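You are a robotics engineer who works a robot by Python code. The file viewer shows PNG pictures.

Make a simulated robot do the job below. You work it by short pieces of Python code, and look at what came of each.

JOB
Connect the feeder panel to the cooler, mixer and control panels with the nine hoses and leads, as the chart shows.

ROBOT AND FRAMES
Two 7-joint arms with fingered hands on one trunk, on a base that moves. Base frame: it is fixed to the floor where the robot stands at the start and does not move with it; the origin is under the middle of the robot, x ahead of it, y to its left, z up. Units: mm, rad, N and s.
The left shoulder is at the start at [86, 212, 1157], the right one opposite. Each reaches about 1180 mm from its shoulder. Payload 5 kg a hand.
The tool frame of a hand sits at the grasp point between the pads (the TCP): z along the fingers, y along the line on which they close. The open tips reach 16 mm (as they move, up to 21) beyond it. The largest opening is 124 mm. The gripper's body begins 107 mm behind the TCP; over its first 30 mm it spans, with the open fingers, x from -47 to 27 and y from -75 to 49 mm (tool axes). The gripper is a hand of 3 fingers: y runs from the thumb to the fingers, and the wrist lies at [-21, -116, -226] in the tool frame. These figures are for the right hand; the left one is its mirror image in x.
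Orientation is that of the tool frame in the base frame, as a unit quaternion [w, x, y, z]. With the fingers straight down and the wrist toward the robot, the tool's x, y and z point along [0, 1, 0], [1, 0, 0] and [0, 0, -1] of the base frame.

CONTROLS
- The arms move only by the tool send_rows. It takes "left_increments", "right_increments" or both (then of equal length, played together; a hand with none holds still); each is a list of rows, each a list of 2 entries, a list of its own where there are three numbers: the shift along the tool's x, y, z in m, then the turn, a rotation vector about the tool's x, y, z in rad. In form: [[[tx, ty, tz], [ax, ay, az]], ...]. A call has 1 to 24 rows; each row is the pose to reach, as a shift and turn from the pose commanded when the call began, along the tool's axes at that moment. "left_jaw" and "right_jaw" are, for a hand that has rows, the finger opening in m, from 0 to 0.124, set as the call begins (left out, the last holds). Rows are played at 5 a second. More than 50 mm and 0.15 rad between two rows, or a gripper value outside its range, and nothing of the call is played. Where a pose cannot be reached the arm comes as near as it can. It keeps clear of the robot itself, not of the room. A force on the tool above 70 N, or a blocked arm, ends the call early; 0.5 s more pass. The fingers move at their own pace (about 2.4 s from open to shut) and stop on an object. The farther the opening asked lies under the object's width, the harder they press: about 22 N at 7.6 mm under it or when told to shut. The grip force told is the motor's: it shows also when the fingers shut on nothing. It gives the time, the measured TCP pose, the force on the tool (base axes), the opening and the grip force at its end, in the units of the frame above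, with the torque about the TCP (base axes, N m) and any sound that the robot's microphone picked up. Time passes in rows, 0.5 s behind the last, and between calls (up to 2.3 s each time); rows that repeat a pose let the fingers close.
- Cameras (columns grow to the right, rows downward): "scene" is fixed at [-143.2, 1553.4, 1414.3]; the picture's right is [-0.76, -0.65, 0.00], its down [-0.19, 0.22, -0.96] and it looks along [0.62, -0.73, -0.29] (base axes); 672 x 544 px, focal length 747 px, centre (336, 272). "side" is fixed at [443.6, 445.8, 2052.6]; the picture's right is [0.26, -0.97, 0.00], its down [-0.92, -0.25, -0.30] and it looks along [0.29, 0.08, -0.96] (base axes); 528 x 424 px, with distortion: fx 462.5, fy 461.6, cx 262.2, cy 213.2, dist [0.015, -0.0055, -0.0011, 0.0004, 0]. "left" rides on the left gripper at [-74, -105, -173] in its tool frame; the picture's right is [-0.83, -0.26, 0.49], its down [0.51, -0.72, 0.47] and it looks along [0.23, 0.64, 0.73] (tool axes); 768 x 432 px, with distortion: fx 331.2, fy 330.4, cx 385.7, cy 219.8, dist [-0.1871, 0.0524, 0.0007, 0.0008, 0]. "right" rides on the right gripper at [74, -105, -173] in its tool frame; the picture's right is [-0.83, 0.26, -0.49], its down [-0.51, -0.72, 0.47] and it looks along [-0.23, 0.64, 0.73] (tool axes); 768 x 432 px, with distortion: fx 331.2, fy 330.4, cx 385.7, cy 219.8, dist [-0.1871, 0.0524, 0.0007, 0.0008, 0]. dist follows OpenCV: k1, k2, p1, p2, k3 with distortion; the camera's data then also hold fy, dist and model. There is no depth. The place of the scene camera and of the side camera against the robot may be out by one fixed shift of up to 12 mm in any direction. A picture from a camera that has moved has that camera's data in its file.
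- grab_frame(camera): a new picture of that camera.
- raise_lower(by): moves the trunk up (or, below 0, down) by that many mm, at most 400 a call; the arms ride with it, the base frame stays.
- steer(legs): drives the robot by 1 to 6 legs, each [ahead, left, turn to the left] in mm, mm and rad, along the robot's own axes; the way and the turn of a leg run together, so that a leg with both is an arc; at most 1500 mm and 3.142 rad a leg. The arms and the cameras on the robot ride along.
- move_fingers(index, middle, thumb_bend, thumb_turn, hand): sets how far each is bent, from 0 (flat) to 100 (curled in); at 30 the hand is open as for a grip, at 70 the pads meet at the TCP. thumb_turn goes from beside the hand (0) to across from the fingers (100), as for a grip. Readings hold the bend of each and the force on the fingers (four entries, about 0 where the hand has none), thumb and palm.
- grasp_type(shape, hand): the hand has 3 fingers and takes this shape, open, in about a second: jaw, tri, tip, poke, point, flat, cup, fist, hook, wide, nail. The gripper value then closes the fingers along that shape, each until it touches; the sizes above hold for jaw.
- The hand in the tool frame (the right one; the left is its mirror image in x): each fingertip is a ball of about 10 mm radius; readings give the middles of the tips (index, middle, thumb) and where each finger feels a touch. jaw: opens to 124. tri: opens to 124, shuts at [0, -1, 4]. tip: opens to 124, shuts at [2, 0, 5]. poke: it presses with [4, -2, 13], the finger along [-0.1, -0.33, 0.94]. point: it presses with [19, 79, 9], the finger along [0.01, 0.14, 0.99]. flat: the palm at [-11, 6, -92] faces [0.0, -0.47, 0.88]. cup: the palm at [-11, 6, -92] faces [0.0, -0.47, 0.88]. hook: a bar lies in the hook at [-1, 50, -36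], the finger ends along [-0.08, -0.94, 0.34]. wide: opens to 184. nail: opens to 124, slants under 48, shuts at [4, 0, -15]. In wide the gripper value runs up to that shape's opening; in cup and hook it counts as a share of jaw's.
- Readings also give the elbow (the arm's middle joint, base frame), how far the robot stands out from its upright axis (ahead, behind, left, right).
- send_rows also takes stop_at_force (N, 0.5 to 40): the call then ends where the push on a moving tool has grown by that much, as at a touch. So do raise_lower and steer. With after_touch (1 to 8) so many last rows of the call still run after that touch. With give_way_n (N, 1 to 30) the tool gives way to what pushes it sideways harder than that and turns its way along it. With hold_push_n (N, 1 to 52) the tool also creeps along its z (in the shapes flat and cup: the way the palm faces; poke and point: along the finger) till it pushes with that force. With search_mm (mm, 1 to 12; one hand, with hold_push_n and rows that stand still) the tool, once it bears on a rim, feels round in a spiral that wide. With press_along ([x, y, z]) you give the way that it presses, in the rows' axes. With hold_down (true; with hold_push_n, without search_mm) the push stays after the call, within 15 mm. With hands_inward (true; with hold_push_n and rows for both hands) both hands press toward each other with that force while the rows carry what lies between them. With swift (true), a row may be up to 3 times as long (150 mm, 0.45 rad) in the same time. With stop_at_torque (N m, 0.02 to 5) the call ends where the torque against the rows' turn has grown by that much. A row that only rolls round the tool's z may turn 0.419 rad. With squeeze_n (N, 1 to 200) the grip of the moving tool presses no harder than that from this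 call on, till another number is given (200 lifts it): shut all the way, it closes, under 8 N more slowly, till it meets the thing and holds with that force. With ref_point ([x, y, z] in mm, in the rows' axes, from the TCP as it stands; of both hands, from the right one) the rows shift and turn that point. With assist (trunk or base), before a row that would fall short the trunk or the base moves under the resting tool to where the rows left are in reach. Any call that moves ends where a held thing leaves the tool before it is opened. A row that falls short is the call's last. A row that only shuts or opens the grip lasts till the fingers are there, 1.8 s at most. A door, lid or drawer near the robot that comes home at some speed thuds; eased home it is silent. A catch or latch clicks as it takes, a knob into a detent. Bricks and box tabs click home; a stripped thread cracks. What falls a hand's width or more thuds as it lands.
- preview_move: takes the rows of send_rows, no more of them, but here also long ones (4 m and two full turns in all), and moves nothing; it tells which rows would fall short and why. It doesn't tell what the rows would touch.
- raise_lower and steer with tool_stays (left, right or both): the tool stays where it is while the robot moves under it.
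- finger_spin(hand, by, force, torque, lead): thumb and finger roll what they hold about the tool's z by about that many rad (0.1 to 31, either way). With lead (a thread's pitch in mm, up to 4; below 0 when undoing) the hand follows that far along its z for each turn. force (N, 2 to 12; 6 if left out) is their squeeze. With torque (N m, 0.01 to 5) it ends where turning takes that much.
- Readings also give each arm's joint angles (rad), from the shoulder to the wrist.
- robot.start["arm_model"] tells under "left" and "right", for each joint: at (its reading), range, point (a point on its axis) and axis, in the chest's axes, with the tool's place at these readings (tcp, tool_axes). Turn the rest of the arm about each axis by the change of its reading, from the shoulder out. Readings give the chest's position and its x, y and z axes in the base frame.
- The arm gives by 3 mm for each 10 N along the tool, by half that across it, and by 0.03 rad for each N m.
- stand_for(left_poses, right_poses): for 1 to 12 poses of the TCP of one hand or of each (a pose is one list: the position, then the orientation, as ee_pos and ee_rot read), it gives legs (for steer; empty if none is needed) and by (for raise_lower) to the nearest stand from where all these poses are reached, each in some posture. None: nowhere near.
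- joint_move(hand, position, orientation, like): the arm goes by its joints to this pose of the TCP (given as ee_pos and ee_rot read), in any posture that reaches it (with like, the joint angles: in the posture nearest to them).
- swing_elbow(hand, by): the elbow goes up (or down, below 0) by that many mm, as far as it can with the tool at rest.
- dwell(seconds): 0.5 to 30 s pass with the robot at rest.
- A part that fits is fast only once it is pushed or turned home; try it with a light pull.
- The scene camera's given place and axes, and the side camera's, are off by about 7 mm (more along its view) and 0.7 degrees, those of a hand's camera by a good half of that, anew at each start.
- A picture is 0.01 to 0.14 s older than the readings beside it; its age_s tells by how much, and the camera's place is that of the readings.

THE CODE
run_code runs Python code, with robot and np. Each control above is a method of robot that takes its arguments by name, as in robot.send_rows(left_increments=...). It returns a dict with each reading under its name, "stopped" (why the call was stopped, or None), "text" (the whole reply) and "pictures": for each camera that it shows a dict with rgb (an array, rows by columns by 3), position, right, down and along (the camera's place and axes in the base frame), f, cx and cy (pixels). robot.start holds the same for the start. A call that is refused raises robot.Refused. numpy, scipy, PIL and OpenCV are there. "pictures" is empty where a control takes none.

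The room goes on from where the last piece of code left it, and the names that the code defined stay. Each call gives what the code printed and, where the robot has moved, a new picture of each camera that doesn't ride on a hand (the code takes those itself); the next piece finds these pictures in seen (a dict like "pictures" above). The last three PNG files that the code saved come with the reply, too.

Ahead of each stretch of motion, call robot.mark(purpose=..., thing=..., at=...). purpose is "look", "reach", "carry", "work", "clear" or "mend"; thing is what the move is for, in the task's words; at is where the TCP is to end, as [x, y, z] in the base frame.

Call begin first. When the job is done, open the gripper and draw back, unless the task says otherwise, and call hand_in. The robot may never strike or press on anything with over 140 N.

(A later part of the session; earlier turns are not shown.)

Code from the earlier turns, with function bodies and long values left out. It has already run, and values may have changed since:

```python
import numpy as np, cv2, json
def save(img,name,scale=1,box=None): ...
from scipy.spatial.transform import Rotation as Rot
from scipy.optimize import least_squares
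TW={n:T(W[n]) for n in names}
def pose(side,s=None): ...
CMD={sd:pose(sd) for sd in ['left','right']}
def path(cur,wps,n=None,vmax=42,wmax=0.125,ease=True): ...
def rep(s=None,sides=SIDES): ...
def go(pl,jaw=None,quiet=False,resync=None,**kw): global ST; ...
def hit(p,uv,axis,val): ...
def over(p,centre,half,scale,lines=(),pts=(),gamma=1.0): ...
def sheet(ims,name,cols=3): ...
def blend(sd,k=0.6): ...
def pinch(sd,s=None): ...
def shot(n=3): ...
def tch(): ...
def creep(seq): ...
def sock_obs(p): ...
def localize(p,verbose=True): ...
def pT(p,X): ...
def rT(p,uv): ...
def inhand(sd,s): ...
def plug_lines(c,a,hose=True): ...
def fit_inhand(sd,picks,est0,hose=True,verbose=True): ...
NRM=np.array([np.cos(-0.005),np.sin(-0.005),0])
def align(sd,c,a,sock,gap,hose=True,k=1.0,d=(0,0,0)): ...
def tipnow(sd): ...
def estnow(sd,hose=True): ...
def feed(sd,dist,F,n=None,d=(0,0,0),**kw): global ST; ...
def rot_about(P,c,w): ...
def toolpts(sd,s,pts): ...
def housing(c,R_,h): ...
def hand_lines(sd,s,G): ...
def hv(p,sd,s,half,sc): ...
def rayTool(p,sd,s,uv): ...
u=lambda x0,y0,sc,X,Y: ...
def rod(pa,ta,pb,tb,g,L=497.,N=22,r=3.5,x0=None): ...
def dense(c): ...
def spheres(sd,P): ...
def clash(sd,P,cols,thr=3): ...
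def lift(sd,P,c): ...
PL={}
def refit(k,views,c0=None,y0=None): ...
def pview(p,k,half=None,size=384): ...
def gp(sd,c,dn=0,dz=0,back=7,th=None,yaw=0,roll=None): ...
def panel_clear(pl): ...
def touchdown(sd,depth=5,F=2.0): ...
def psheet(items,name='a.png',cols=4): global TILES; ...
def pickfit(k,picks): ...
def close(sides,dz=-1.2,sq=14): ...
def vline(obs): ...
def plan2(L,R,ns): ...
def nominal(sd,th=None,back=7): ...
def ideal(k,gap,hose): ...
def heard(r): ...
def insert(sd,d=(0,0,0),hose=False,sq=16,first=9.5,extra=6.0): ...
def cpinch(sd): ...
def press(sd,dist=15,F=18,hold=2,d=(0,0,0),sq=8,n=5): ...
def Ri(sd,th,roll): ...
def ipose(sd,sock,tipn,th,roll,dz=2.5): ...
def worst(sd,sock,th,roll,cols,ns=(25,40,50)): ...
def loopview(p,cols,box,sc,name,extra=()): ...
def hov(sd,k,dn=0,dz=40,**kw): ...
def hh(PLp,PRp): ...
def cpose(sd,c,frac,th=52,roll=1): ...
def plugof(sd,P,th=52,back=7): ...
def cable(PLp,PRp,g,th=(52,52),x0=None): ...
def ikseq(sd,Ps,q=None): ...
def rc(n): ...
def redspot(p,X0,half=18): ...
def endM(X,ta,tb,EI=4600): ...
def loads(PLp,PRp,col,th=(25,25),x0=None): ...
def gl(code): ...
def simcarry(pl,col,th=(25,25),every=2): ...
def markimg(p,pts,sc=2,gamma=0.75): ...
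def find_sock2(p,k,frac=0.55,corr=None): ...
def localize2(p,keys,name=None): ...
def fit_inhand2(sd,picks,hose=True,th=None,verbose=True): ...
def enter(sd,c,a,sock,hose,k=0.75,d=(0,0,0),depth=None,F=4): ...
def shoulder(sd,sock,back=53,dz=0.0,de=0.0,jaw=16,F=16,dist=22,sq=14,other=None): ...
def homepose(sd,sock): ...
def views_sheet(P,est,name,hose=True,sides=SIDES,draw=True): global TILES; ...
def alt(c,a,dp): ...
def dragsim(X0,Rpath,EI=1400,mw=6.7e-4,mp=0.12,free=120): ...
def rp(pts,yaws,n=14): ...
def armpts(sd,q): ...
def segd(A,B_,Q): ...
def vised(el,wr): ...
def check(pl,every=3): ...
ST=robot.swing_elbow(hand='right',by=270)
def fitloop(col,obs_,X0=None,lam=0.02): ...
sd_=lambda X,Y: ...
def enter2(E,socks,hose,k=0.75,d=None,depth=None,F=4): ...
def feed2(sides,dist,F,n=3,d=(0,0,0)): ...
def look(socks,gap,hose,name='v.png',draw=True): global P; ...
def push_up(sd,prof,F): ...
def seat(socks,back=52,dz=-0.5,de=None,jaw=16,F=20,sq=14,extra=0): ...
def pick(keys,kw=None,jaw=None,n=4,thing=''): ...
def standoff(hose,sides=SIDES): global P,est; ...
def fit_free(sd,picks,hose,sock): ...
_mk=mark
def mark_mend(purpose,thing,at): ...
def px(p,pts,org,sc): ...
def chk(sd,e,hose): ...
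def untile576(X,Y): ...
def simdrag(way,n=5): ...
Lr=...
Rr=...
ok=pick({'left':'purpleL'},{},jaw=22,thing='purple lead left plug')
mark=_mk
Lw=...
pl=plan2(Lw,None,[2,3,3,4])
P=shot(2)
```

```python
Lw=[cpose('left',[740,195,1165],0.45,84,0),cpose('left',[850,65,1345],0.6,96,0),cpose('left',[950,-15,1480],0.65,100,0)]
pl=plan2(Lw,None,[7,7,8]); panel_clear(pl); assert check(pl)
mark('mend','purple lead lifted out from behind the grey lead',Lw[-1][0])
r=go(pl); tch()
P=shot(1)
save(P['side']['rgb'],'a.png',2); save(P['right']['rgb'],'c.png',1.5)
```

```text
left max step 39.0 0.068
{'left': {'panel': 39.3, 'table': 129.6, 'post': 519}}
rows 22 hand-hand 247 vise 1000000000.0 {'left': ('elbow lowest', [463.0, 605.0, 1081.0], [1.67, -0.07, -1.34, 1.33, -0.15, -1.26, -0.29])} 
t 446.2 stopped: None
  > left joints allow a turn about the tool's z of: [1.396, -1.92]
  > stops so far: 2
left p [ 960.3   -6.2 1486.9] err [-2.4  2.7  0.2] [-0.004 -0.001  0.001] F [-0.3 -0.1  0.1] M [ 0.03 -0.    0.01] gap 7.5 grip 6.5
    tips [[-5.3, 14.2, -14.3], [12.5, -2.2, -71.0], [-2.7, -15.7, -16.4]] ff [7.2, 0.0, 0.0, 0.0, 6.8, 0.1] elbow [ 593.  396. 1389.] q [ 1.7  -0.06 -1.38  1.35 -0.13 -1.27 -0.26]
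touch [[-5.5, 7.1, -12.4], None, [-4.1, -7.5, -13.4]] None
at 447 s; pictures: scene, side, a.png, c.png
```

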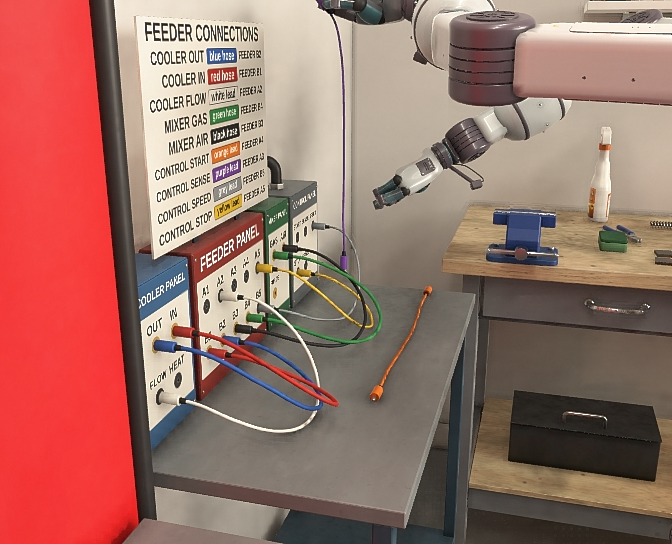

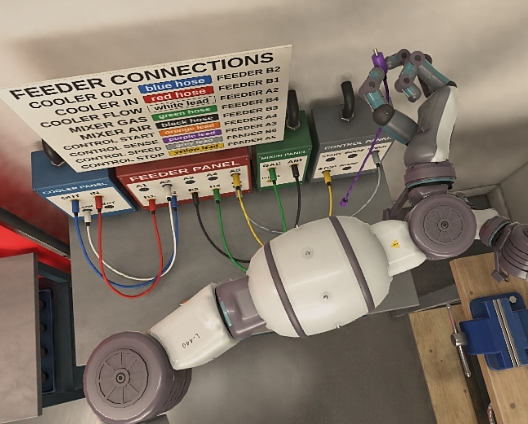

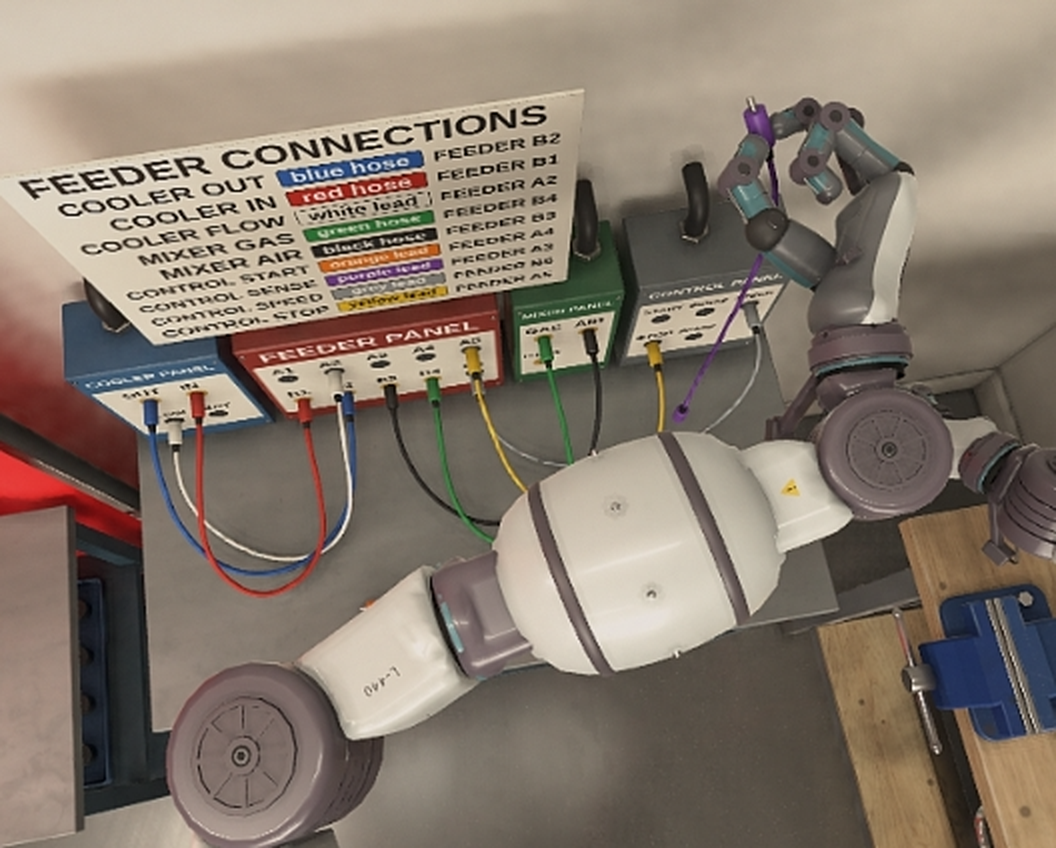

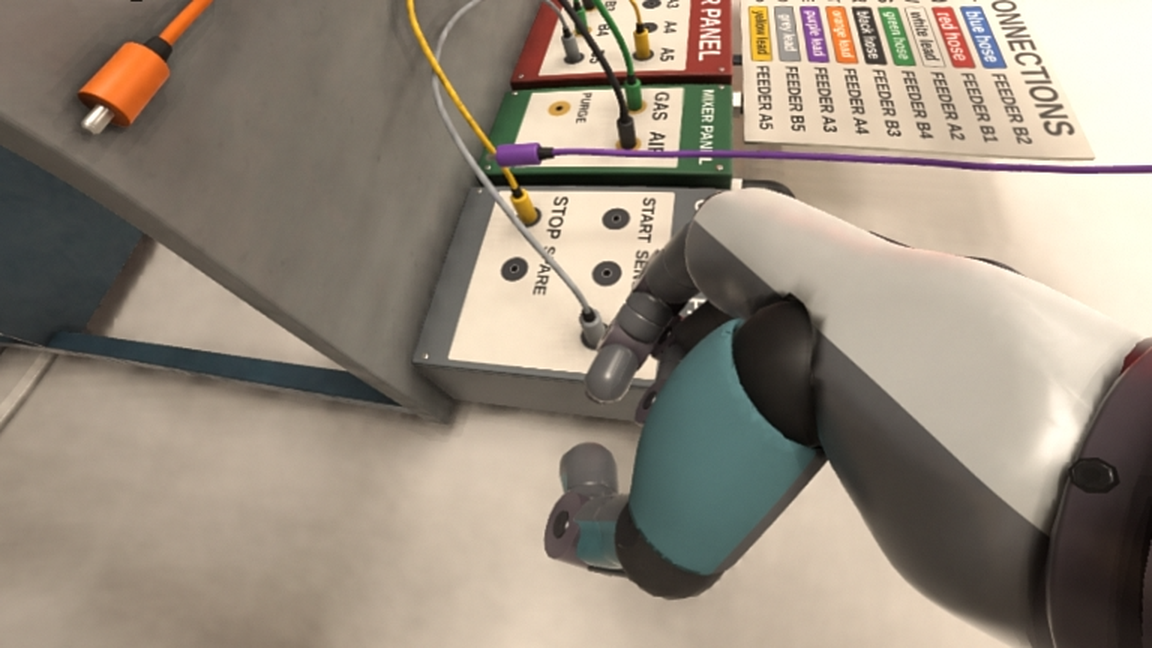

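```python
for c_ in P: localize(P[c_],False)
obs=[(P['scene'],np.array([344,262.])),(P['side'],np.array([340.3,206.])),(P['right'],np.array([518/1.5,154/1.5]))]
Xh=least_squares(lambda X:np.concatenate([pT(p,X)-uv for p,uv in obs]),[900,-50,960.]).x; pm=pinch('left'); print(Xh.round(),pm.round(),(pm-Xh).round())
off=pm-Xh; zt=850+27.5+off[2]; print('touch at',zt)
tgt=np.array([792,-132])+off[:2]
Lw=[cpose('left',[900,-35,1482],0.65,100,0),cpose('left',[tgt[0]+4,tgt[1]+6,1455],0.65,100,0),cpose('left',[tgt[0],tgt[1],zt+2],0.65,100,0),cpose('left',[tgt[0]-8,tgt[1]+55,zt-38],0.6,98,0),cpose('left',[795,110,1265],0.45,88,0),cpose('left',[762,275,1090],0.32,70,0)]
pl=plan2(Lw,None,[4,5,5,3,7,9]); panel_clear(pl); print(check(pl)); print([np.round(w[0]) for w in Lw])
```

```text
[916. -37. 946.] [ 948.  -12. 1480.] [ 31.  24. 534.]
touch at 1411.526050722797
left max step 29.9 0.045
{'left': {'panel': 51.1, 'table': 209.8, 'post': 496}}
rows 33 hand-hand 170 vise 1000000000.0 {'left': ('elbow lowest', [512.0, 602.0, 1146.0], [1.15, 0.38, -1.42, 1.97, -0.24, -1.92, 0.18])} 
True
[array([ 913.,  -29., 1489.]), array([ 840.,  -96., 1462.]), array([ 836., -102., 1420.]), array([ 828.,  -45., 1380.]), array([ 806.,  121., 1269.]), array([ 771.,  288., 1089.])]
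at 447 s; pictures: none, as the robot has not moved
```

```python
mark('mend','purple lead laid in the free lane',Lw[-1][0])
r=go({'left':pl['left'][:14]},quiet=True); print(r['stopped'])
if not r['stopped']: r=go({'left':pl['left'][14:]})
tch()
P=shot(3)
for c_ in P: localize(P[c_],False)
save(P['side']['rgb'],'a.png',4,(180,160,450,350)); save(P['right']['rgb'],'c.png',1.5)
```

```text
None
t 455.5 stopped: None
  > left joints allow a turn about the tool's z of: [3.142, -2.443]
  > stops so far: 2
left p [ 769.   291.1 1089.6] err [-1.8  3.2  0.8] [-0.002 -0.006 -0.005] F [-0.2 -0.6  0. ] M [-0.    0.02  0.  ] gap 7.2 grip 5.8
    tips [[-5.7, 13.6, -14.6], [12.5, -2.2, -71.0], [-2.0, -16.0, -16.4]] ff [6.7, 0.1, 0.0, 0.0, 6.3, 0.0] elbow [ 534.  613. 1194.] q [ 1.28  0.39 -1.57  1.98 -0.13 -1.94  0.32]
touch [[-5.2, 6.1, -13.6], None, [-3.7, -8.5, -12.8]] None
at 456 s; pictures: scene, side, a.png, c.png
```

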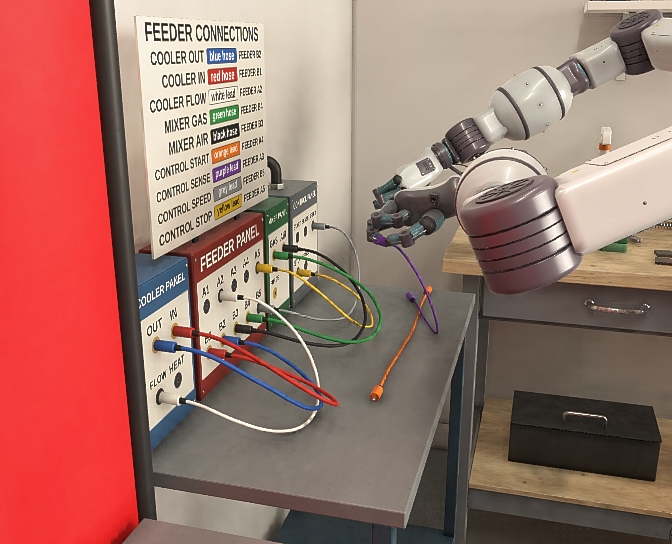

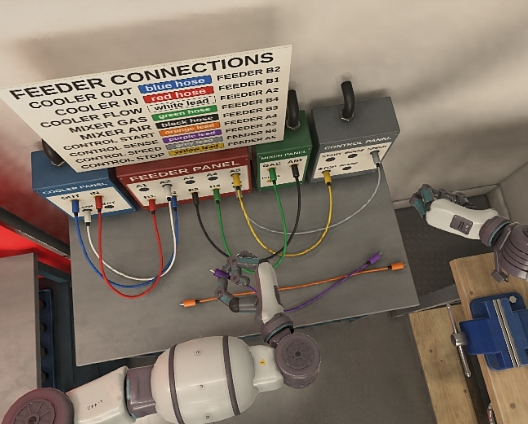

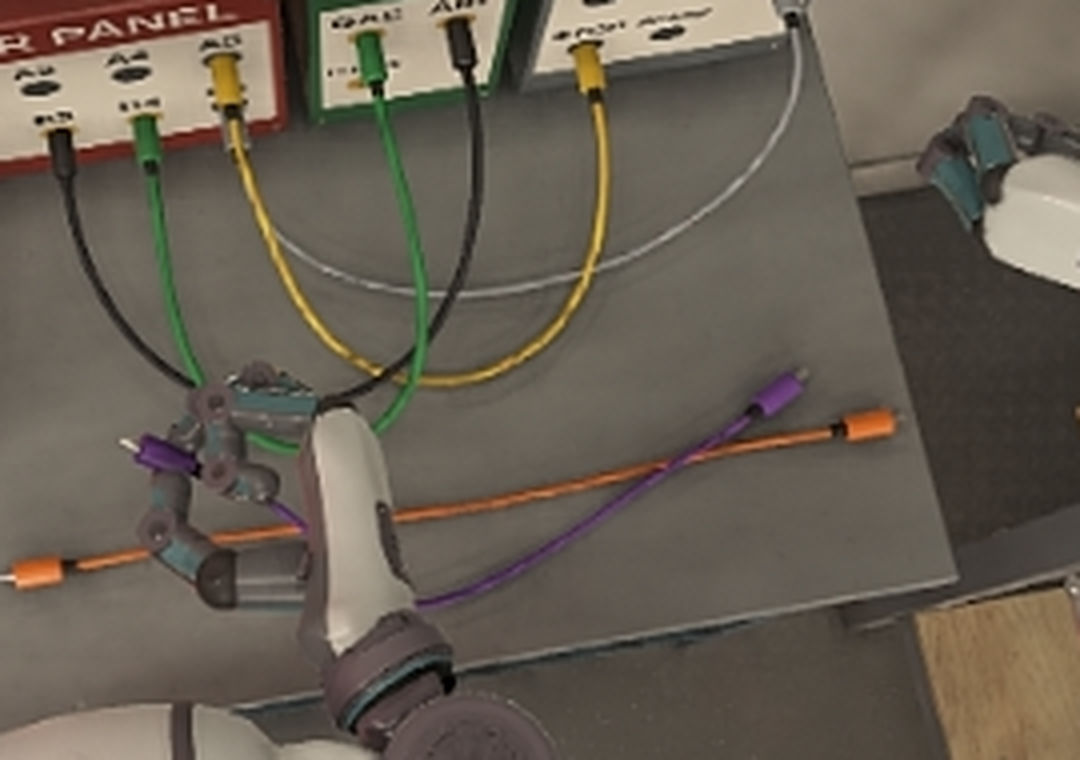

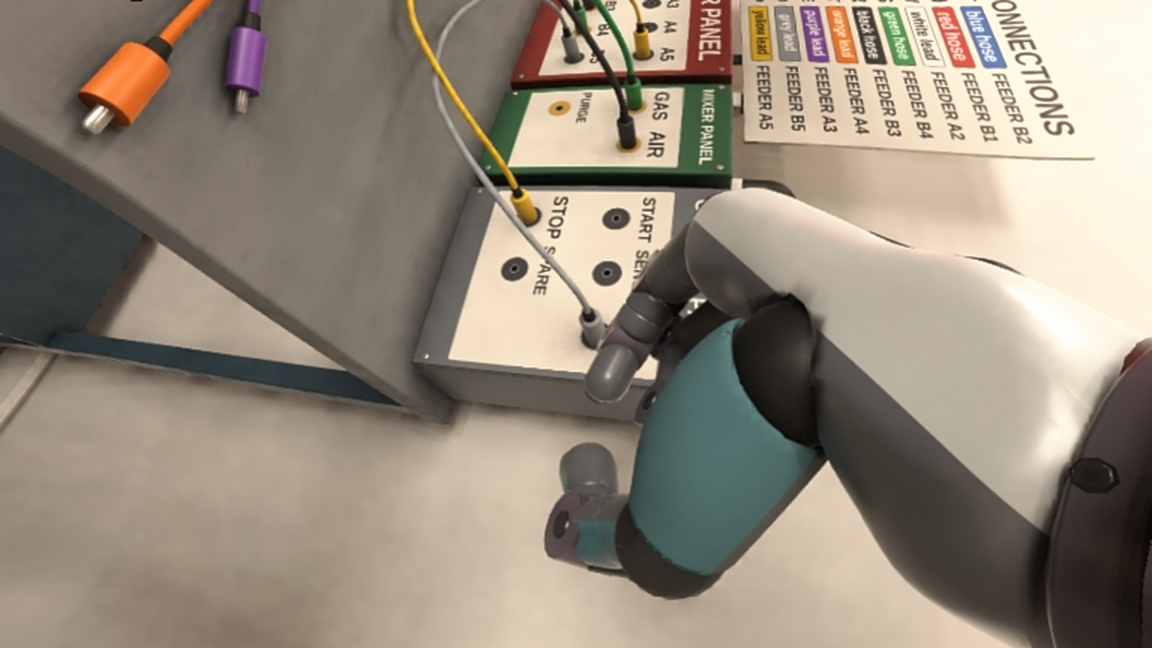

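```python
PL['purpleR']=(hit(P['side'],np.array([778/4+180-0.5,394/4+160-0.5]),2,858),np.radians(-63)); print(PL['purpleR'])
refit('purpleR',[P['side'],P['right']])
psheet([(P['right'],'purpleR'),(P['scene'],'purpleR'),(P['side'],'purpleR')],'a.png',3)
print([hit(P['side'],np.array(q)/4+(180,160)-0.5,2,852.5).round() for q in [(830,432),(770,441),(720,452),(600,480)]])
blend('right',0.5)
Rr=[cpose('right',[835,-185,1020],0.66,52,2),cpose('right',[790,-112,945],0.38,52,2),hov('right','purpleR',dz=35,dn=1)]
pl=plan2(None,Rr,[4,6,4]); panel_clear(pl); print(check(pl)); print(hh(CMD['left'],hov('right','purpleR',dz=0)))
```

```text
(array([ 777.304, -103.7  ,  858.   ]), np.float64(-1.0995574287564276))
purpleR [ 777.3 -102.8  858. ] -63.5
[array([ 748., -133.,  852.]), array([749., -92., 852.]), array([747., -58., 852.]), array([743.,  23., 852.])]
right max step 20.7 0.083
{'right': {'panel': 134.5, 'table': 36.6, 'post': 769}}
rows 14 hand-hand 105 vise 148 {'right': ('elbow lowest', [366.0, -349.0, 1212.0], [1.08, 1.0, -1.58, 1.93, -0.1, -1.23, 0.7])} 
True
(118, 'cam', 'wrist')
at 456 s; pictures: a.png
```

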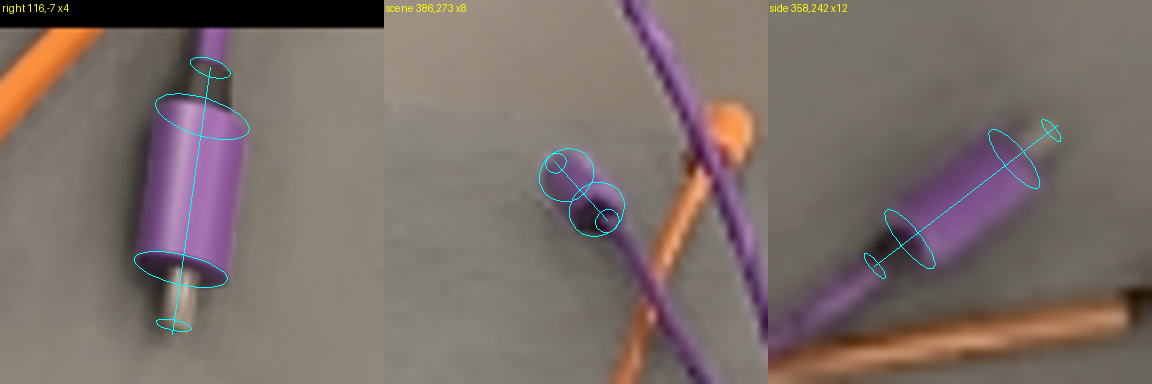

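```python
mark('mend','purple lead right plug',Rr[-1][0])
r=go({'right':pl['right'][:10]},jaw={'right':18})
q=np.array(ST['right_joint angles']); pts=armpts('right',q); print(vised(pts[3],pts[5]))
rest={'right':pl['right'][10:]+[hov('right','purpleR',dz=15),hov('right','purpleR',dz=0)]}; check(rest)
```

```text
t 458.1 stopped: None
  > right joints allow a turn about the tool's z of: [3.84, -4.014]
  > stops so far: 2
right p [ 798.7 -123.5  940.2] err [-0.8 -0.5  1.1] [ 0.002 -0.001 -0.001] F [0.6 0.1 0.7] M [-0.02 -0.   -0.01] gap 17.3 grip 0.1
    tips [[5.5, 18.8, -14.0], [-12.3, -4.0, -55.8], [2.9, -19.2, -16.2]] ff [0.0, 0.0, 0.0, 0.1, 0.1, 0.1] elbow [ 348. -375. 1255.] q [ 1.18  1.09 -1.61  1.98 -0.05 -1.06  0.62]
171
rows 6 hand-hand 105 vise 133 {'right': ('elbow lowest', [373.0, -341.0, 1203.0], [1.08, 0.97, -1.64, 1.87, -0.14, -1.21, 0.77])} 
CHECK FAILS
at 458 s; pictures: scene, side
```

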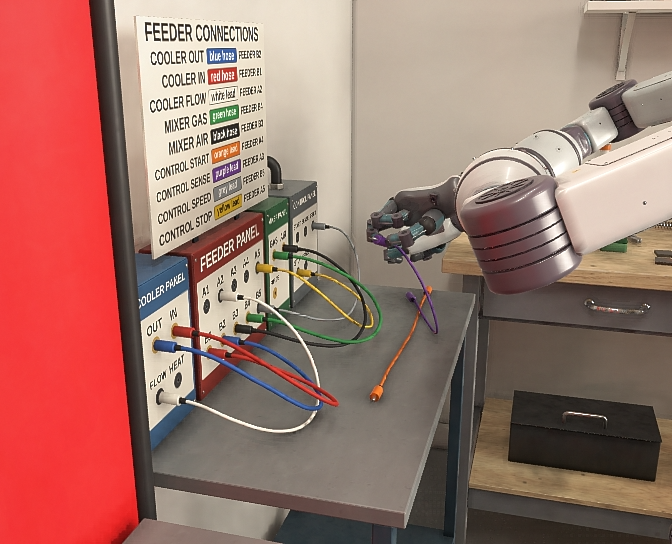

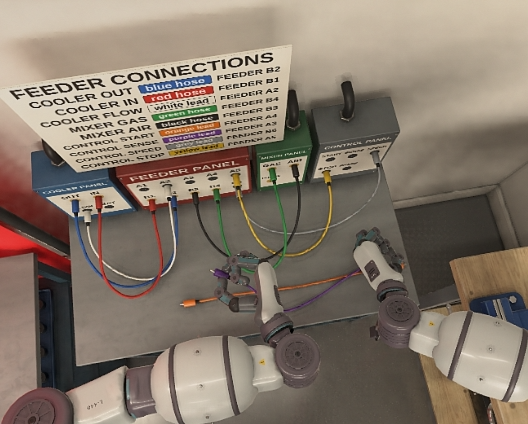

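```python
ST=robot.swing_elbow(hand='right',by=55); rep(ST,['right'])
blend('right',0.3)
pl2={'right':path(CMD['right'],[hov('right','purpleR',dz=35,dn=1)],4)}
assert check({'right':pl2['right']+[hov('right','purpleR',dz=15),hov('right','purpleR',dz=0)]})
r=go(pl2); tch()
P=shot(3)
for c_ in P: localize(P[c_],False)
old={'purpleR':PL['purpleR']}
refit('purpleR',[P['right']])
psheet([(P['right'],'purpleR'),(P['side'],'purpleR')],'a.png',2); save(P['right']['rgb'],'b.png')
```

```text
t 459.7 stopped: None
  > stops so far: 2
right p [ 797.5 -122.7  940.8] err [-2.   0.2  1.7] [ 0.002 -0.003  0.002] F [-0.6  0.6 -0.3] M [ 0.01 -0.04 -0.02] gap 17.3 grip 0.1
    tips [[5.5, 18.8, -14.0], [-12.3, -4.0, -55.8], [2.9, -19.2, -16.2]] ff [0.1, 0.0, 0.0, 0.0, 0.0, 0.0] elbow [ 384. -368. 1315.] q [ 1.51  1.06 -2.01  1.98 -0.04 -1.07  0.81]
rows 6 hand-hand 108 vise 161 {'right': ('elbow lowest', [422.0, -329.0, 1264.0], [1.37, 0.92, -2.02, 1.87, -0.08, -1.23, 0.97])} 
t 461.0 stopped: None
  > right joints allow a turn about the tool's z of: [3.491, -4.189]
  > stops so far: 2
right p [ 782.3 -107.5  889.1] err [-0.7  0.7 -0.7] [ 0.     0.002 -0.001] F [-0.3  0.3 -1.1] M [-0.02  0.01  0.01] gap 17.3 grip 0.0
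    tips [[5.5, 18.8, -14.0], [-12.3, -4.0, -55.8], [2.9, -19.2, -16.2]] ff [0.0, 0.0, 0.0, 0.1, 0.1, 0.0] elbow [ 416. -336. 1278.] q [ 1.41  0.96 -2.    1.92 -0.04 -1.25  0.92]
touch [[-5.5, 6.6, -13.2], None, [-4.4, -8.0, -12.8]] None
purpleR [ 777.1 -103.6  858. ] -61.4
at 461 s; pictures: scene, side, a.png, b.png
```

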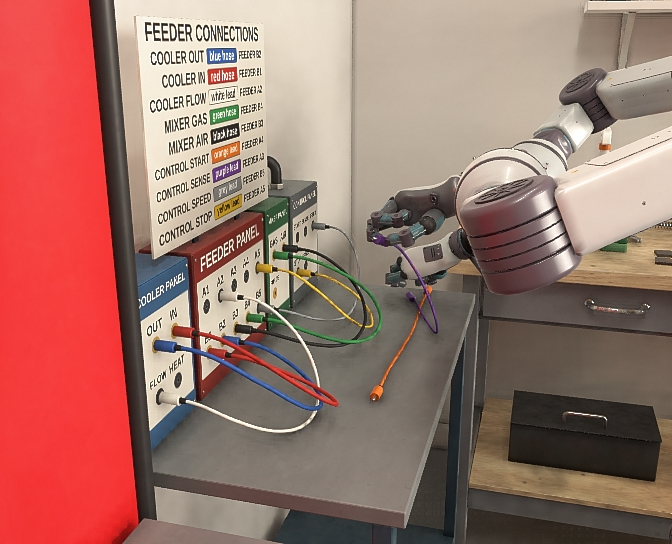

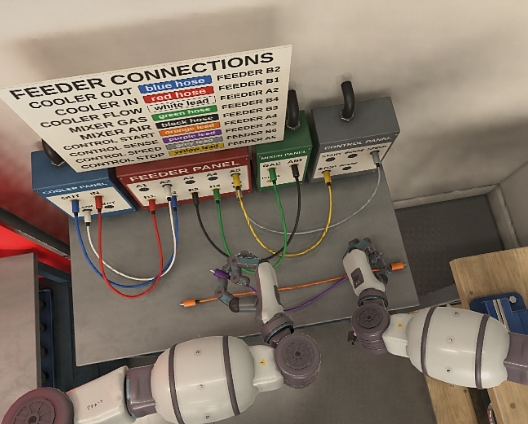

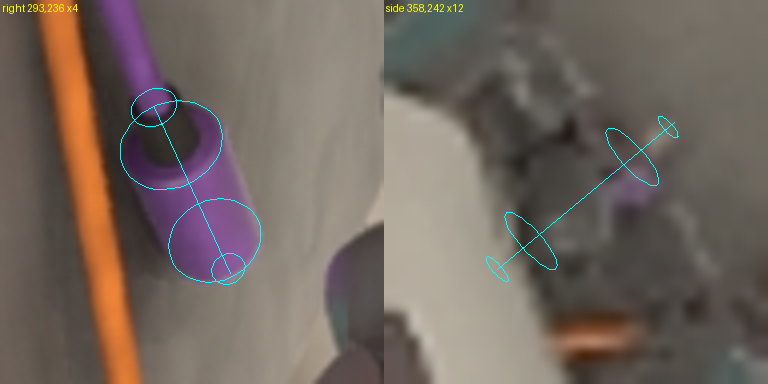

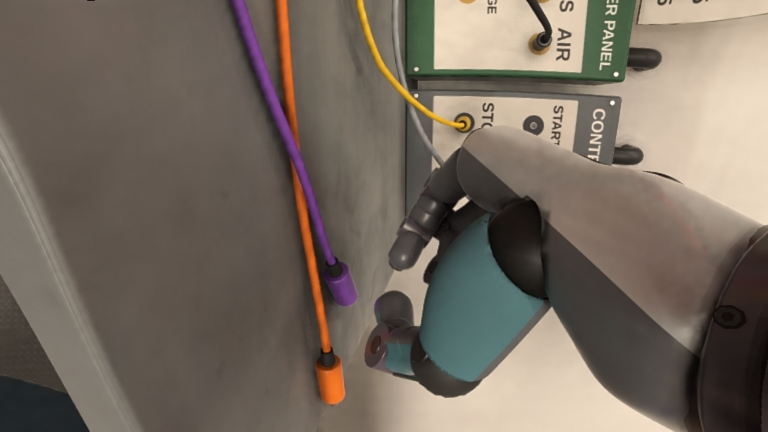

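```python
PL['purpleR']=(np.array([777.2,-103.2,858.]),np.radians(-62.8))
mark=mark_mend
ok=pick({'right':'purpleR'},{'right':dict(dn=0.7)},jaw=None,thing='purple lead right plug'); print(ok)
mark=_mk
print(np.linalg.norm(pinch('left')-pinch('right')))
```

```text
None {'right': (array([774.8, -95.4, 861.9]), array([ 0.2, -0.8,  0.1]))}
t 463.6 stopped: None
  > right joints allow a turn about the tool's z of: [3.491, -4.189]
  > stops so far: 2
right p [ 783.5 -108.8  856.4] err [ 0.8 -0.2  2.8] [ 0.002  0.001 -0.003] F [ 0.8 -0.9  4.5] M [0.05 0.02 0.  ] gap 9.4 grip 13.8
    tips [[6.4, 13.6, -14.5], [-12.8, -4.8, -64.1], [2.8, -15.8, -17.9]] ff [13.3, 0.1, 0.0, 0.0, 10.9, 0.1] elbow [ 416. -329. 1264.] q [ 1.36  0.93 -2.01  1.86 -0.09 -1.22  0.96]
touch [[-6.4, 5.7, -13.5], None, [-5.0, -8.4, -12.3]] [[4.2, 7.7, -9.6], None, [2.9, -8.2, -13.4]]
[array([775.4, -96.8, 862.3])]
True
439.22894453409447
at 464 s; pictures: scene, side, b.png
```

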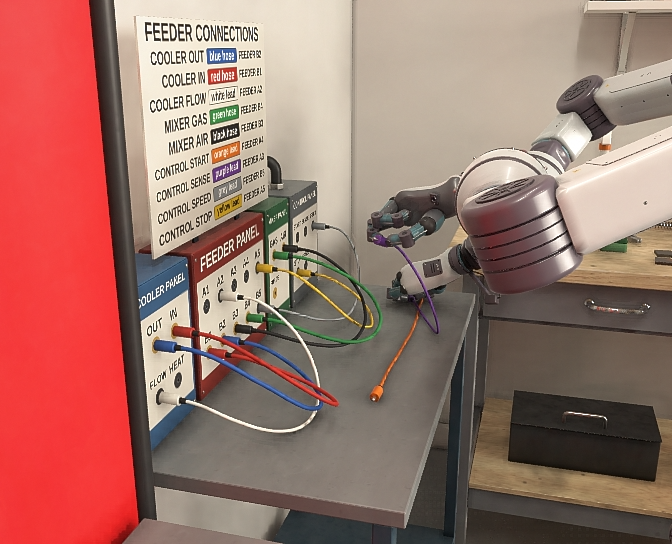

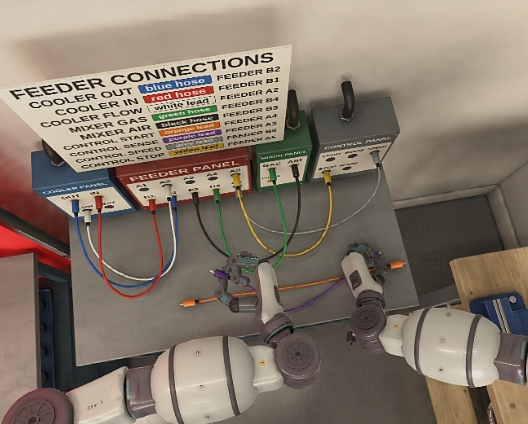

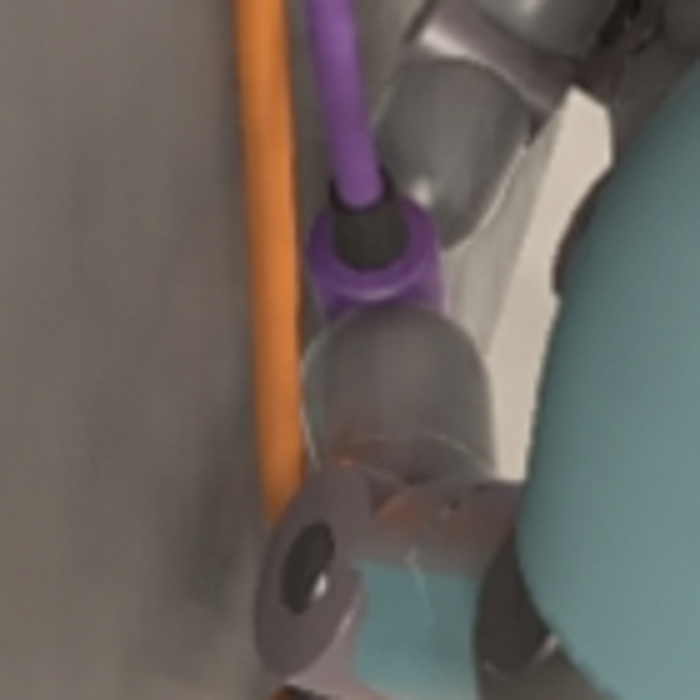

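```python
Rp=ipose('right','SENSE',56,52,-10)
for n_,e_,z_,fr,th in [(850,240,1120,.55,66),(850,270,1120,.5,66),(860,290,1110,.55,66),(830,280,1130,.45,72),(880,300,1110,.65,62),(860,260,1150,.55,72)]:
    Lp=cpose('left',[n_,e_,z_],fr,th,0); mm,X=loads(Lp,Rp,'purple',(52,52)); Xd=np.vstack([X,(X[1:]+X[:-1])/2])
    print((n_,e_,z_,fr,th),mm,'low',X[X[:,2].argmin()].round(),'hh',hh(Lp,Rp)[0],{c:round(np.linalg.norm(Xd[:,None]-dense(c)[0][None],axis=2).min()) for c in ('green','black','grey','yellow')})
fx=ipose('right','SENSE',22,52,0)
def yawed(sd,sock,gap,yaw,th=52,roll=-12,dz=0):
    p,R_=ipose(sd,sock,gap+34.5,th,roll); tip=TW[sock]-NRM*gap; Rz=Rot.from_euler('z',np.radians(yaw)).as_matrix()
    return (tip+Rz@(p-tip)+[0,0,dz],Rz@R_)
for yaw in (0,10,15,20,25):
    for gap in (20,0):
        Lp=yawed('left','A3',gap,yaw); mm,X=loads(Lp,fx,'purple',(52,52)); Xd=np.vstack([X,(X[1:]+X[:-1])/2])
        print(yaw,gap,mm,'low',X[X[:,2].argmin()].round(),{c:round(np.linalg.norm(Xd[:,None]-dense(c)[0][None],axis=2).min()) for c in ('green','black','yellow')},end=' '); panel_clear({'left':[Lp]})
```

```text
(850, 240, 1120, 0.55, 66) [(-17, 2), (-15, -7)] low [788.  26. 946.] hh 191 {'green': 74, 'black': 88, 'grey': 43, 'yellow': 98}
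(850, 270, 1120, 0.5, 66) [(-16, 3), (-14, -10)] low [805.  18. 954.] hh 215 {'green': 64, 'black': 78, 'grey': 44, 'yellow': 98}
(860, 290, 1110, 0.55, 66) [(-16, 6), (-13, -12)] low [804.  50. 958.] hh 230 {'green': 52, 'black': 66, 'grey': 45, 'yellow': 96}
(830, 280, 1130, 0.45, 72) [(-14, 4), (-13, -11)] low [806.  23. 960.] hh 227 {'green': 67, 'black': 79, 'grey': 45, 'yellow': 99}
(880, 300, 1110, 0.65, 62) [(-17, 9), (-11, -15)] low [819.  38. 966.] hh 241 {'green': 49, 'black': 61, 'grey': 45, 'yellow': 98}
(860, 260, 1150, 0.55, 72) [(-15, 3), (-12, -11)] low [807.  24. 963.] hh 214 {'green': 69, 'black': 80, 'grey': 45, 'yellow': 100}
0 20 [(-14, 27), (-13, -25)] low [871. 125. 949.] {'green': 17, 'black': 7, 'yellow': 22} {'left': {'panel': 43.0, 'table': 138.0, 'post': 300}}
0 0 [(-14, 26), (-14, -26)] low [880. 127. 948.] {'green': 22, 'black': 11, 'yellow': 12} {'left': {'panel': 23.0, 'table': 138.0, 'post': 293}}
10 20 [(-14, 21), (-15, -21)] low [865. 117. 940.] {'green': 21, 'black': 9, 'yellow': 21} {'left': {'panel': 36.5, 'table': 138.0, 'post': 335}}
10 0 [(-14, 20), (-15, -22)] low [874. 120. 940.] {'green': 26, 'black': 14, 'yellow': 10} {'left': {'panel': 16.5, 'table': 138.0, 'post': 329}}
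15 20 [(-15, 18), (-15, -19)] low [863. 113. 936.] {'green': 23, 'black': 10, 'yellow': 20} {'left': {'panel': 31.8, 'table': 138.0, 'post': 353}}
15 0 [(-14, 17), (-15, -20)] low [872. 116. 936.] {'green': 29, 'black': 16, 'yellow': 9} {'left': {'panel': 11.8, 'table': 138.0, 'post': 346}}
20 20 [(-15, 15), (-15, -18)] low [861. 109. 932.] {'green': 26, 'black': 11, 'yellow': 18} {'left': {'panel': 27.0, 'table': 138.0, 'post': 370}}
20 0 [(-15, 14), (-16, -18)] low [871. 112. 932.] {'green': 31, 'black': 18, 'yellow': 6} {'left': {'panel': 7.0, 'table': 138.0, 'post': 363}}
25 20 [(-15, 12), (-16, -16)] low [861. 105. 928.] {'green': 28, 'black': 14, 'yellow': 16} {'left': {'panel': 22.1, 'table': 138.0, 'post': 380}}
25 0 [(-15, 11), (-16, -17)] low [870. 108. 928.] {'green': 34, 'black': 21, 'yellow': 5} {'left': {'panel': 2.1, 'table': 138.0, 'post': 380}}
at 464 s; pictures: none, as the robot has not moved
```

```python
blend('right',0.7); blend('left',0.3)
R=[cpose('right',[776,-96,884],0.30,53,2),cpose('right',[795,-92,985],0.48,60,0),cpose('right',[880,-79,1048],0.86,57,-7),ipose('right','SENSE',56,52,-10)]
L=[cpose('left',[763,275,1095],0.32,70,0),cpose('left',[778,272,1125],0.36,70,0),cpose('left',[820,268,1140],0.45,68,0),cpose('left',[850,265,1120],0.5,66,0)]
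pl=plan2(L,R,[2,6,7,5]); panel_clear(pl); assert check(pl); simcarry(pl,'purple',(52,52))
mark('carry','purple lead to SENSE',R[-1][0])
r=go(pl); tch()
socks={'right':'SENSE'}
standoff(False,['right'])
```

```text
left max step 8.9 0.023
right max step 22.8 0.101
{'left': {'panel': 131.2, 'table': 211.9, 'post': 460}, 'right': {'panel': 46.5, 'table': 12.8, 'post': 749}}
rows 20 hand-hand 109 vise 166 {'left': ('elbow lowest', [536.0, 606.0, 1197.0], [1.34, 0.48, -1.5, 1.91, 0.01, -1.51, 0.22]), 'right': ('elbow lowest', [419.0, -331.0, 1270.0], [1.89, 0.82, -2.38, 1.44, 0.2, 0.16, 0.24])} 
0 [(-18, -5), (-8, 1)] low [708.  40. 853.] nmin 684.0 len 497.0 {} 117
2 [(-20, -4), (-13, 0)] low [710.  61. 857.] nmin 697.0 len 497.0 {} 109
4 [(-20, -4), (-14, 0)] low [703.  76. 879.] nmin 695.0 len 497.0 {} 109
6 [(-19, -4), (-14, -1)] low [702.  67. 902.] nmin 695.0 len 497.0 {} 115
8 [(-19, -4), (-15, -1)] low [703.  58. 921.] nmin 697.0 len 497.0 {} 130
10 [(-18, -3), (-15, -2)] low [706.  68. 940.] nmin 703.0 len 497.0 {} 160
12 [(-17, -2), (-15, -4)] low [719.  56. 958.] nmin 715.0 len 497.0 {} 187
14 [(-17, -1), (-15, -5)] low [738.  47. 969.] nmin 731.0 len 497.0 {} 188
16 [(-16, 0), (-15, -7)] low [758.  41. 969.] nmin 748.0 len 497.0 {} 193
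18 [(-16, 2), (-14, -8)] low [781.  37. 960.] nmin 766.0 len 497.0 {} 204
19 [(-16, 3), (-14, -9)] low [804.  16. 952.] nmin 775.0 len 497.0 {} 211
t 468.9 stopped: None
  > left joints allow a turn about the tool's z of: [3.491, -2.967]
  > right joints allow a turn about the tool's z of: [5.411, -0.175]
  > stops so far: 2
left p [ 862.1  277.6 1115.5] err [ 0.2  2.7 -2.2] [ 0.001 -0.001 -0.004] F [-0.1 -0.6 -0.7] M [0.02 0.01 0.02] gap 7.6 grip 6.3
    tips [[-5.7, 13.6, -14.6], [12.5, -2.2, -71.0], [-3.5, -15.9, -16.1]] ff [6.9, 0.1, 0.0, 0.1, 6.2, 0.0] elbow [ 531.  650. 1232.] q [ 1.34  0.48 -1.5   1.91  0.01 -1.5   0.22]
right p [971.8 -74.4 998.1] err [-2.  -1.8 -0.1] [-0.003  0.003  0.   ] F [-0.6 -0.1  0.5] M [-0.03 -0.04 -0.05] gap 8.8 grip 6.1
    tips [[6.4, 13.6, -14.5], [-13.2, -3.7, -71.0], [2.8, -15.8, -17.9]] ff [5.9, 0.0, 0.0, 0.0, 5.5, 0.0] elbow [ 470. -297. 1422.] q [ 1.89  0.82 -2.39  1.44  0.2   0.16  0.25]
touch [[-5.1, 6.1, -12.8], None, [-6.6, -8.4, -14.9]] [[6.1, 7.0, -14.5], None, [5.7, -8.1, -15.3]]
scene ['HEAT', 'A1', 'A3', 'A4', 'PURGE', 'START', 'SENSE'] shift [ 0.   0.  -0.1] [-0.  0. -0.] res 0.15
side ['HEAT', 'A1', 'A3', 'A4', 'START', 'SENSE', 'SPARE'] shift [-0.1 -0.   0.1] [-0.  0.  0.] res 0.12
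left ['HEAT', 'A1', 'A3', 'A4'] shift [-0.3  0.1 -0.7] [0.    0.003 0.   ] res 0.08
right ['HEAT', 'A3', 'PURGE'] shift [-0.3 -0.6 -0.6] [0.    0.001 0.002] res 0.16
{'right': (array([ 964.406,  -75.271, 1001.762]), array([ 1.   ,  0.   , -0.003]))}
at 469 s; pictures: scene, side, v.png
```

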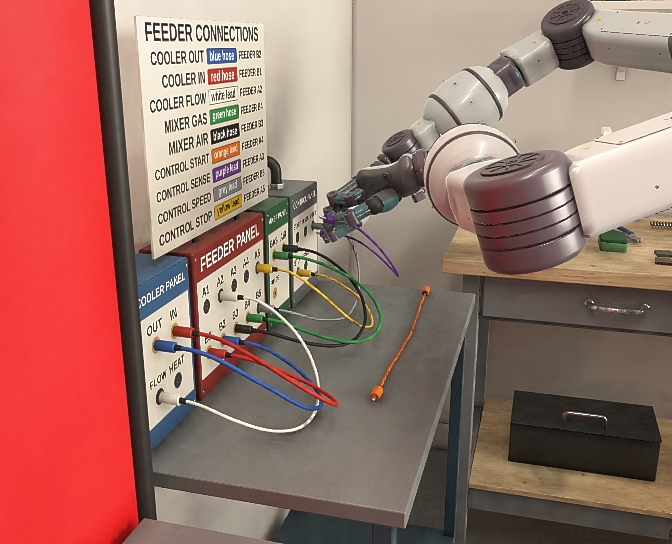

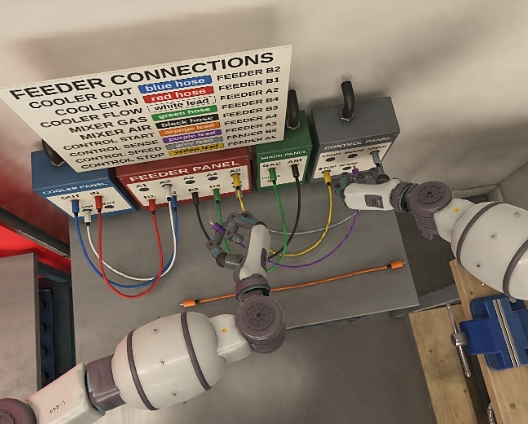

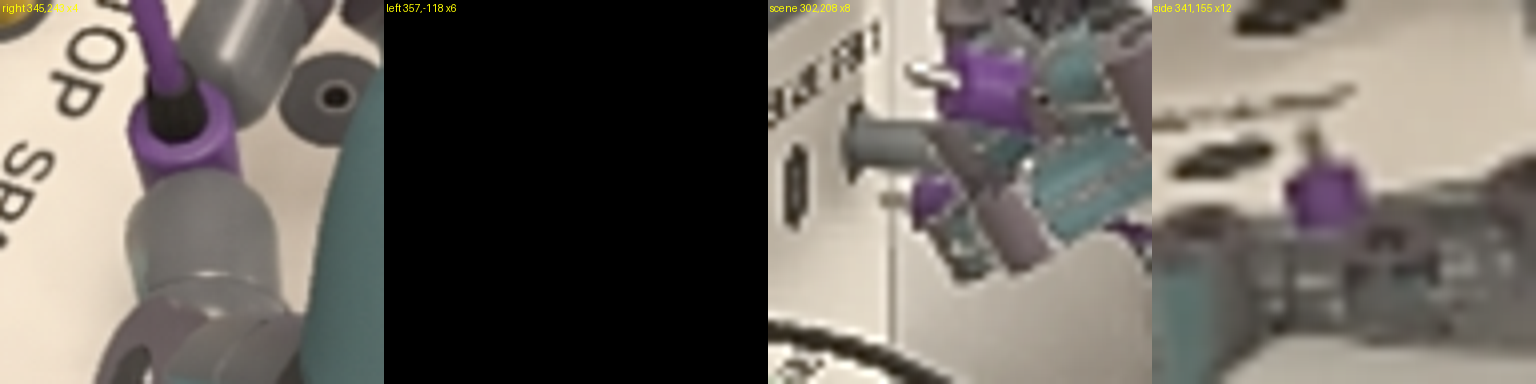

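```python
eR=fit_inhand2('right',[('rear',181,124),('sr',172,92),('tip',876,198),('front',920,202),('tip',1308,123),('front',1322,178)],False)
sheet(chk('right',eR,False),'a.png',3); print(TW['SENSE'])
```

```text
right hand shift [-0.3 -0.5 -0.5] c [ 963.8  -73.1 1000.6] yaw,pitch [ 2.8 -0.5] tip [ 991.2  -71.8 1000.4] res [-0.   1.2 -0.1 -0.4  0.1  0.3 -0.1 -0.4 -0.2  0.1  0.9  0.1 -0.1  2.4 -0.5  0.8 -0.1]
[1015.414  -73.718 1001.804]
at 469 s; pictures: a.png
```

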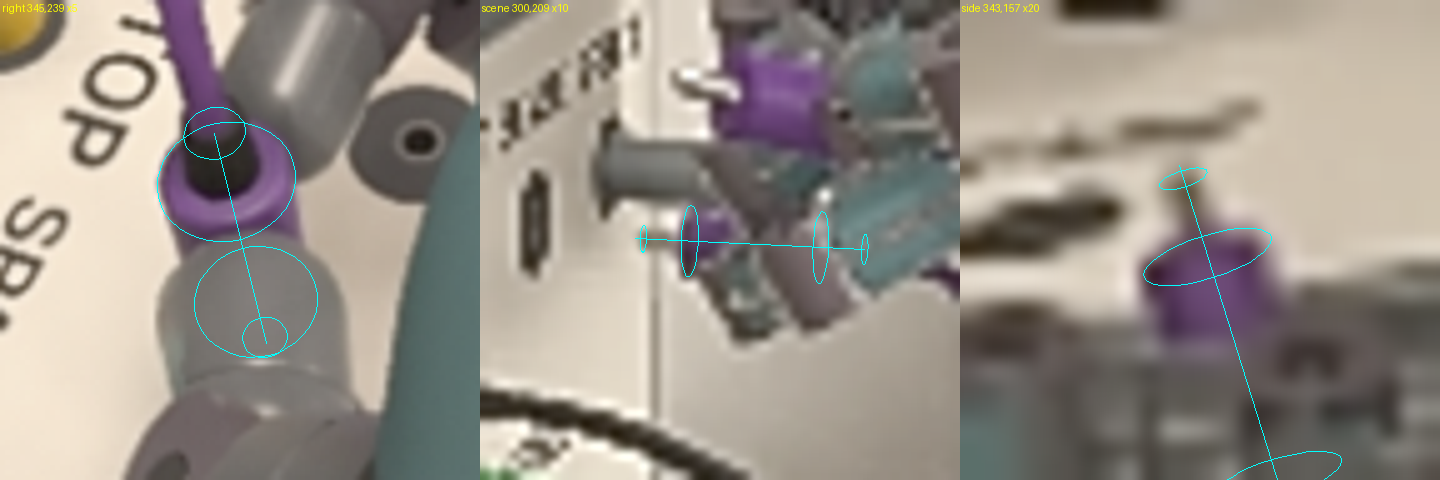

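```python
def inhand(sd,e):
    p,R_=pose(sd); return (R_.T@(e[0]-p),R_.T@e[1])
def now(sd,h):
    p,R_=pose(sd); return (p+R_@h[0],R_@h[1])
def tipof(e,hose=False): return e[0]+e[1]*(15+(16.3 if hose else 12.5))
hR=inhand('right',eR)
mark('work','purple lead plug into SENSE',CMD['right'][0]+NRM*28)
r=go({'right':[align('right',*eR,'SENSE',g_,False,k_) for g_,k_ in ((17,0.4),(10,0.75),(4,0.75))]},quiet=True); print(r['stopped'])
e=now('right',hR); print('tip-sock',(tipof(e)-TW['SENSE']).round(1),np.degrees(e[1][1:]).round(1))
if not r['stopped']:
    pl={'right':[align('right',*e,'SENSE',g_,False,0.0) for g_ in (2,-1.5,-5)]}
    r=go(pl,stop_at_force=4,resync=False); tch()
    e=now('right',hR); print('tip-sock',(tipof(e)-TW['SENSE']).round(1))
look(socks,-4,False)
```

```text
None
tip-sock [-2.4  3.5 -1. ] [ 0.8 -0.1]
t 471.4 stopped: stopped in row 3 (right hand): the force on the tool changed by as much as was asked; the commanded pose now lies on the row's line, as far along as the tool got
  > right joints allow a turn about the tool's z of: [2.443, -0.175]
  > stops so far: 2
  > stopped in row 3 (right hand): the force on the tool changed by as much as was asked; the commanded pose now lies on the row's line, as far along as the tool got
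right p [997.8 -76.7 999.9] err [-3.5  0.6 -0.6] [-0.003  0.001  0.005] F [-1.  -0.1 -1.1] M [-0.02 -0.    0.04] gap 8.4 grip 8.8
    tips [[6.4, 13.6, -14.5], [-13.2, -3.7, -71.0], [2.8, -15.8, -17.9]] ff [7.9, 0.0, 0.0, 0.0, 7.4, 0.0] elbow [ 487. -285. 1420.] q [ 1.87  0.78 -2.38  1.37  0.21  0.16  0.27]
touch [[-4.1, 5.9, -14.0], None, [-6.7, -8.4, -13.5]] [[4.2, 6.9, -12.8], None, [5.2, -7.9, -13.2]]
tip-sock [ 1.9 -1.   0.5]
at 472 s; pictures: scene, side, v.png
```

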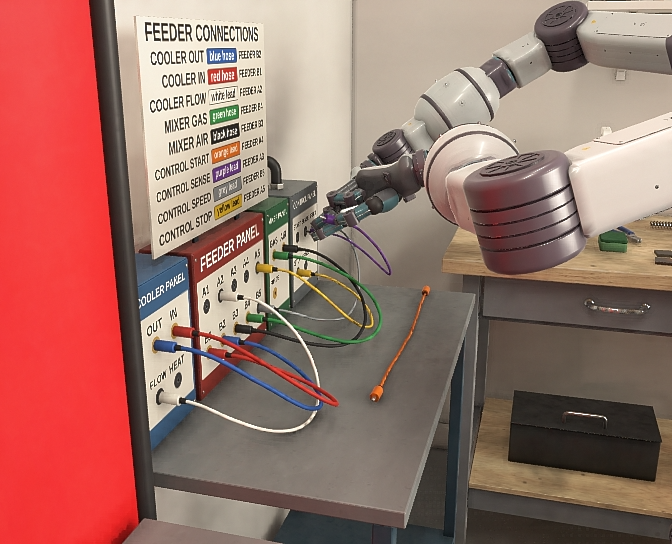

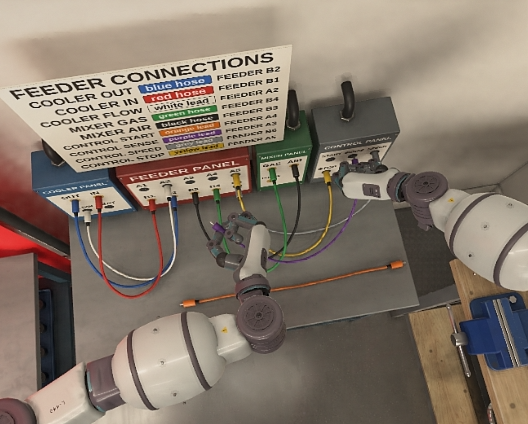

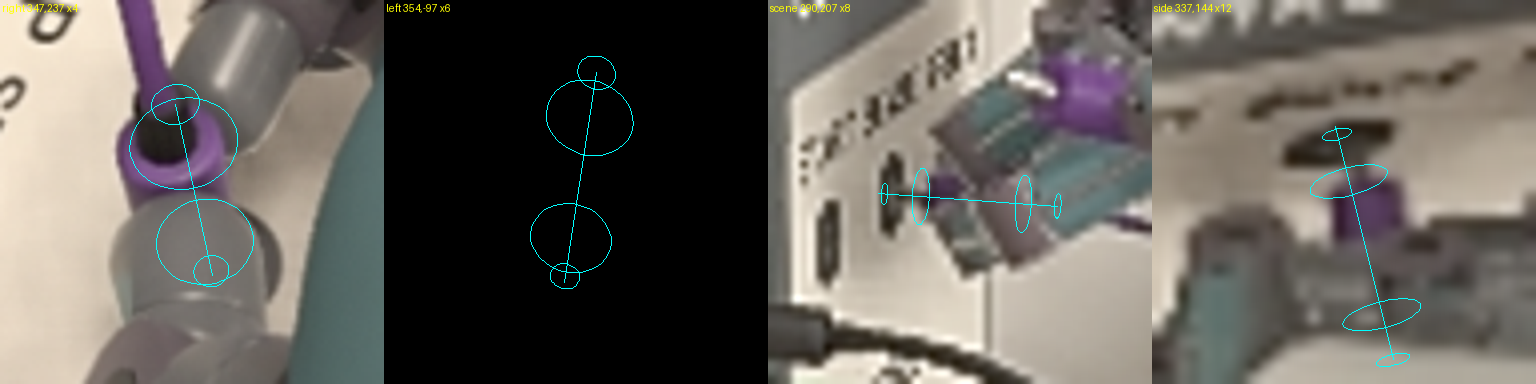

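```python
CMD['right']=(pl['right'][-1][0]+NRM*((pose('right')[0]-pl['right'][-1][0])@NRM),pl['right'][-1][1])
P=shot(8)
for c_ in P: localize(P[c_])
c,a=now('right',hR); TILES=[];ims=[]
for p,cen,half,sc in ((P['right'],c,48,6),(P['scene'],c+a*15,16,18),(P['side'],c+a*20,9,32)):
    uv=pT(p,cen); TILES.append((p,int(round(uv[0]))-half,int(round(uv[1]))-half,sc)); ims.append(over(p,cen,half,sc,[],[TW['SENSE']],gamma=0.7))
sheet(ims,'v.png',3)
```

```text
scene ['HEAT', 'A1', 'A3', 'A4', 'PURGE', 'START'] shift [ 0.   0.  -0.1] [-0.  0. -0.] res 0.15
side ['HEAT', 'A1', 'A3', 'A4', 'START', 'SENSE'] shift [-0. -0.  0.] [-0. -0.  0.] res 0.11
left ['HEAT', 'A1', 'A3', 'A4'] shift [-0.3  0.  -0.7] [ 0.     0.003 -0.   ] res 0.07
right ['HEAT', 'A3', 'PURGE'] shift [ 0.1 -0.2 -0. ] [-0.001  0.001  0.001] res 0.1
at 472 s; pictures: v.png
```

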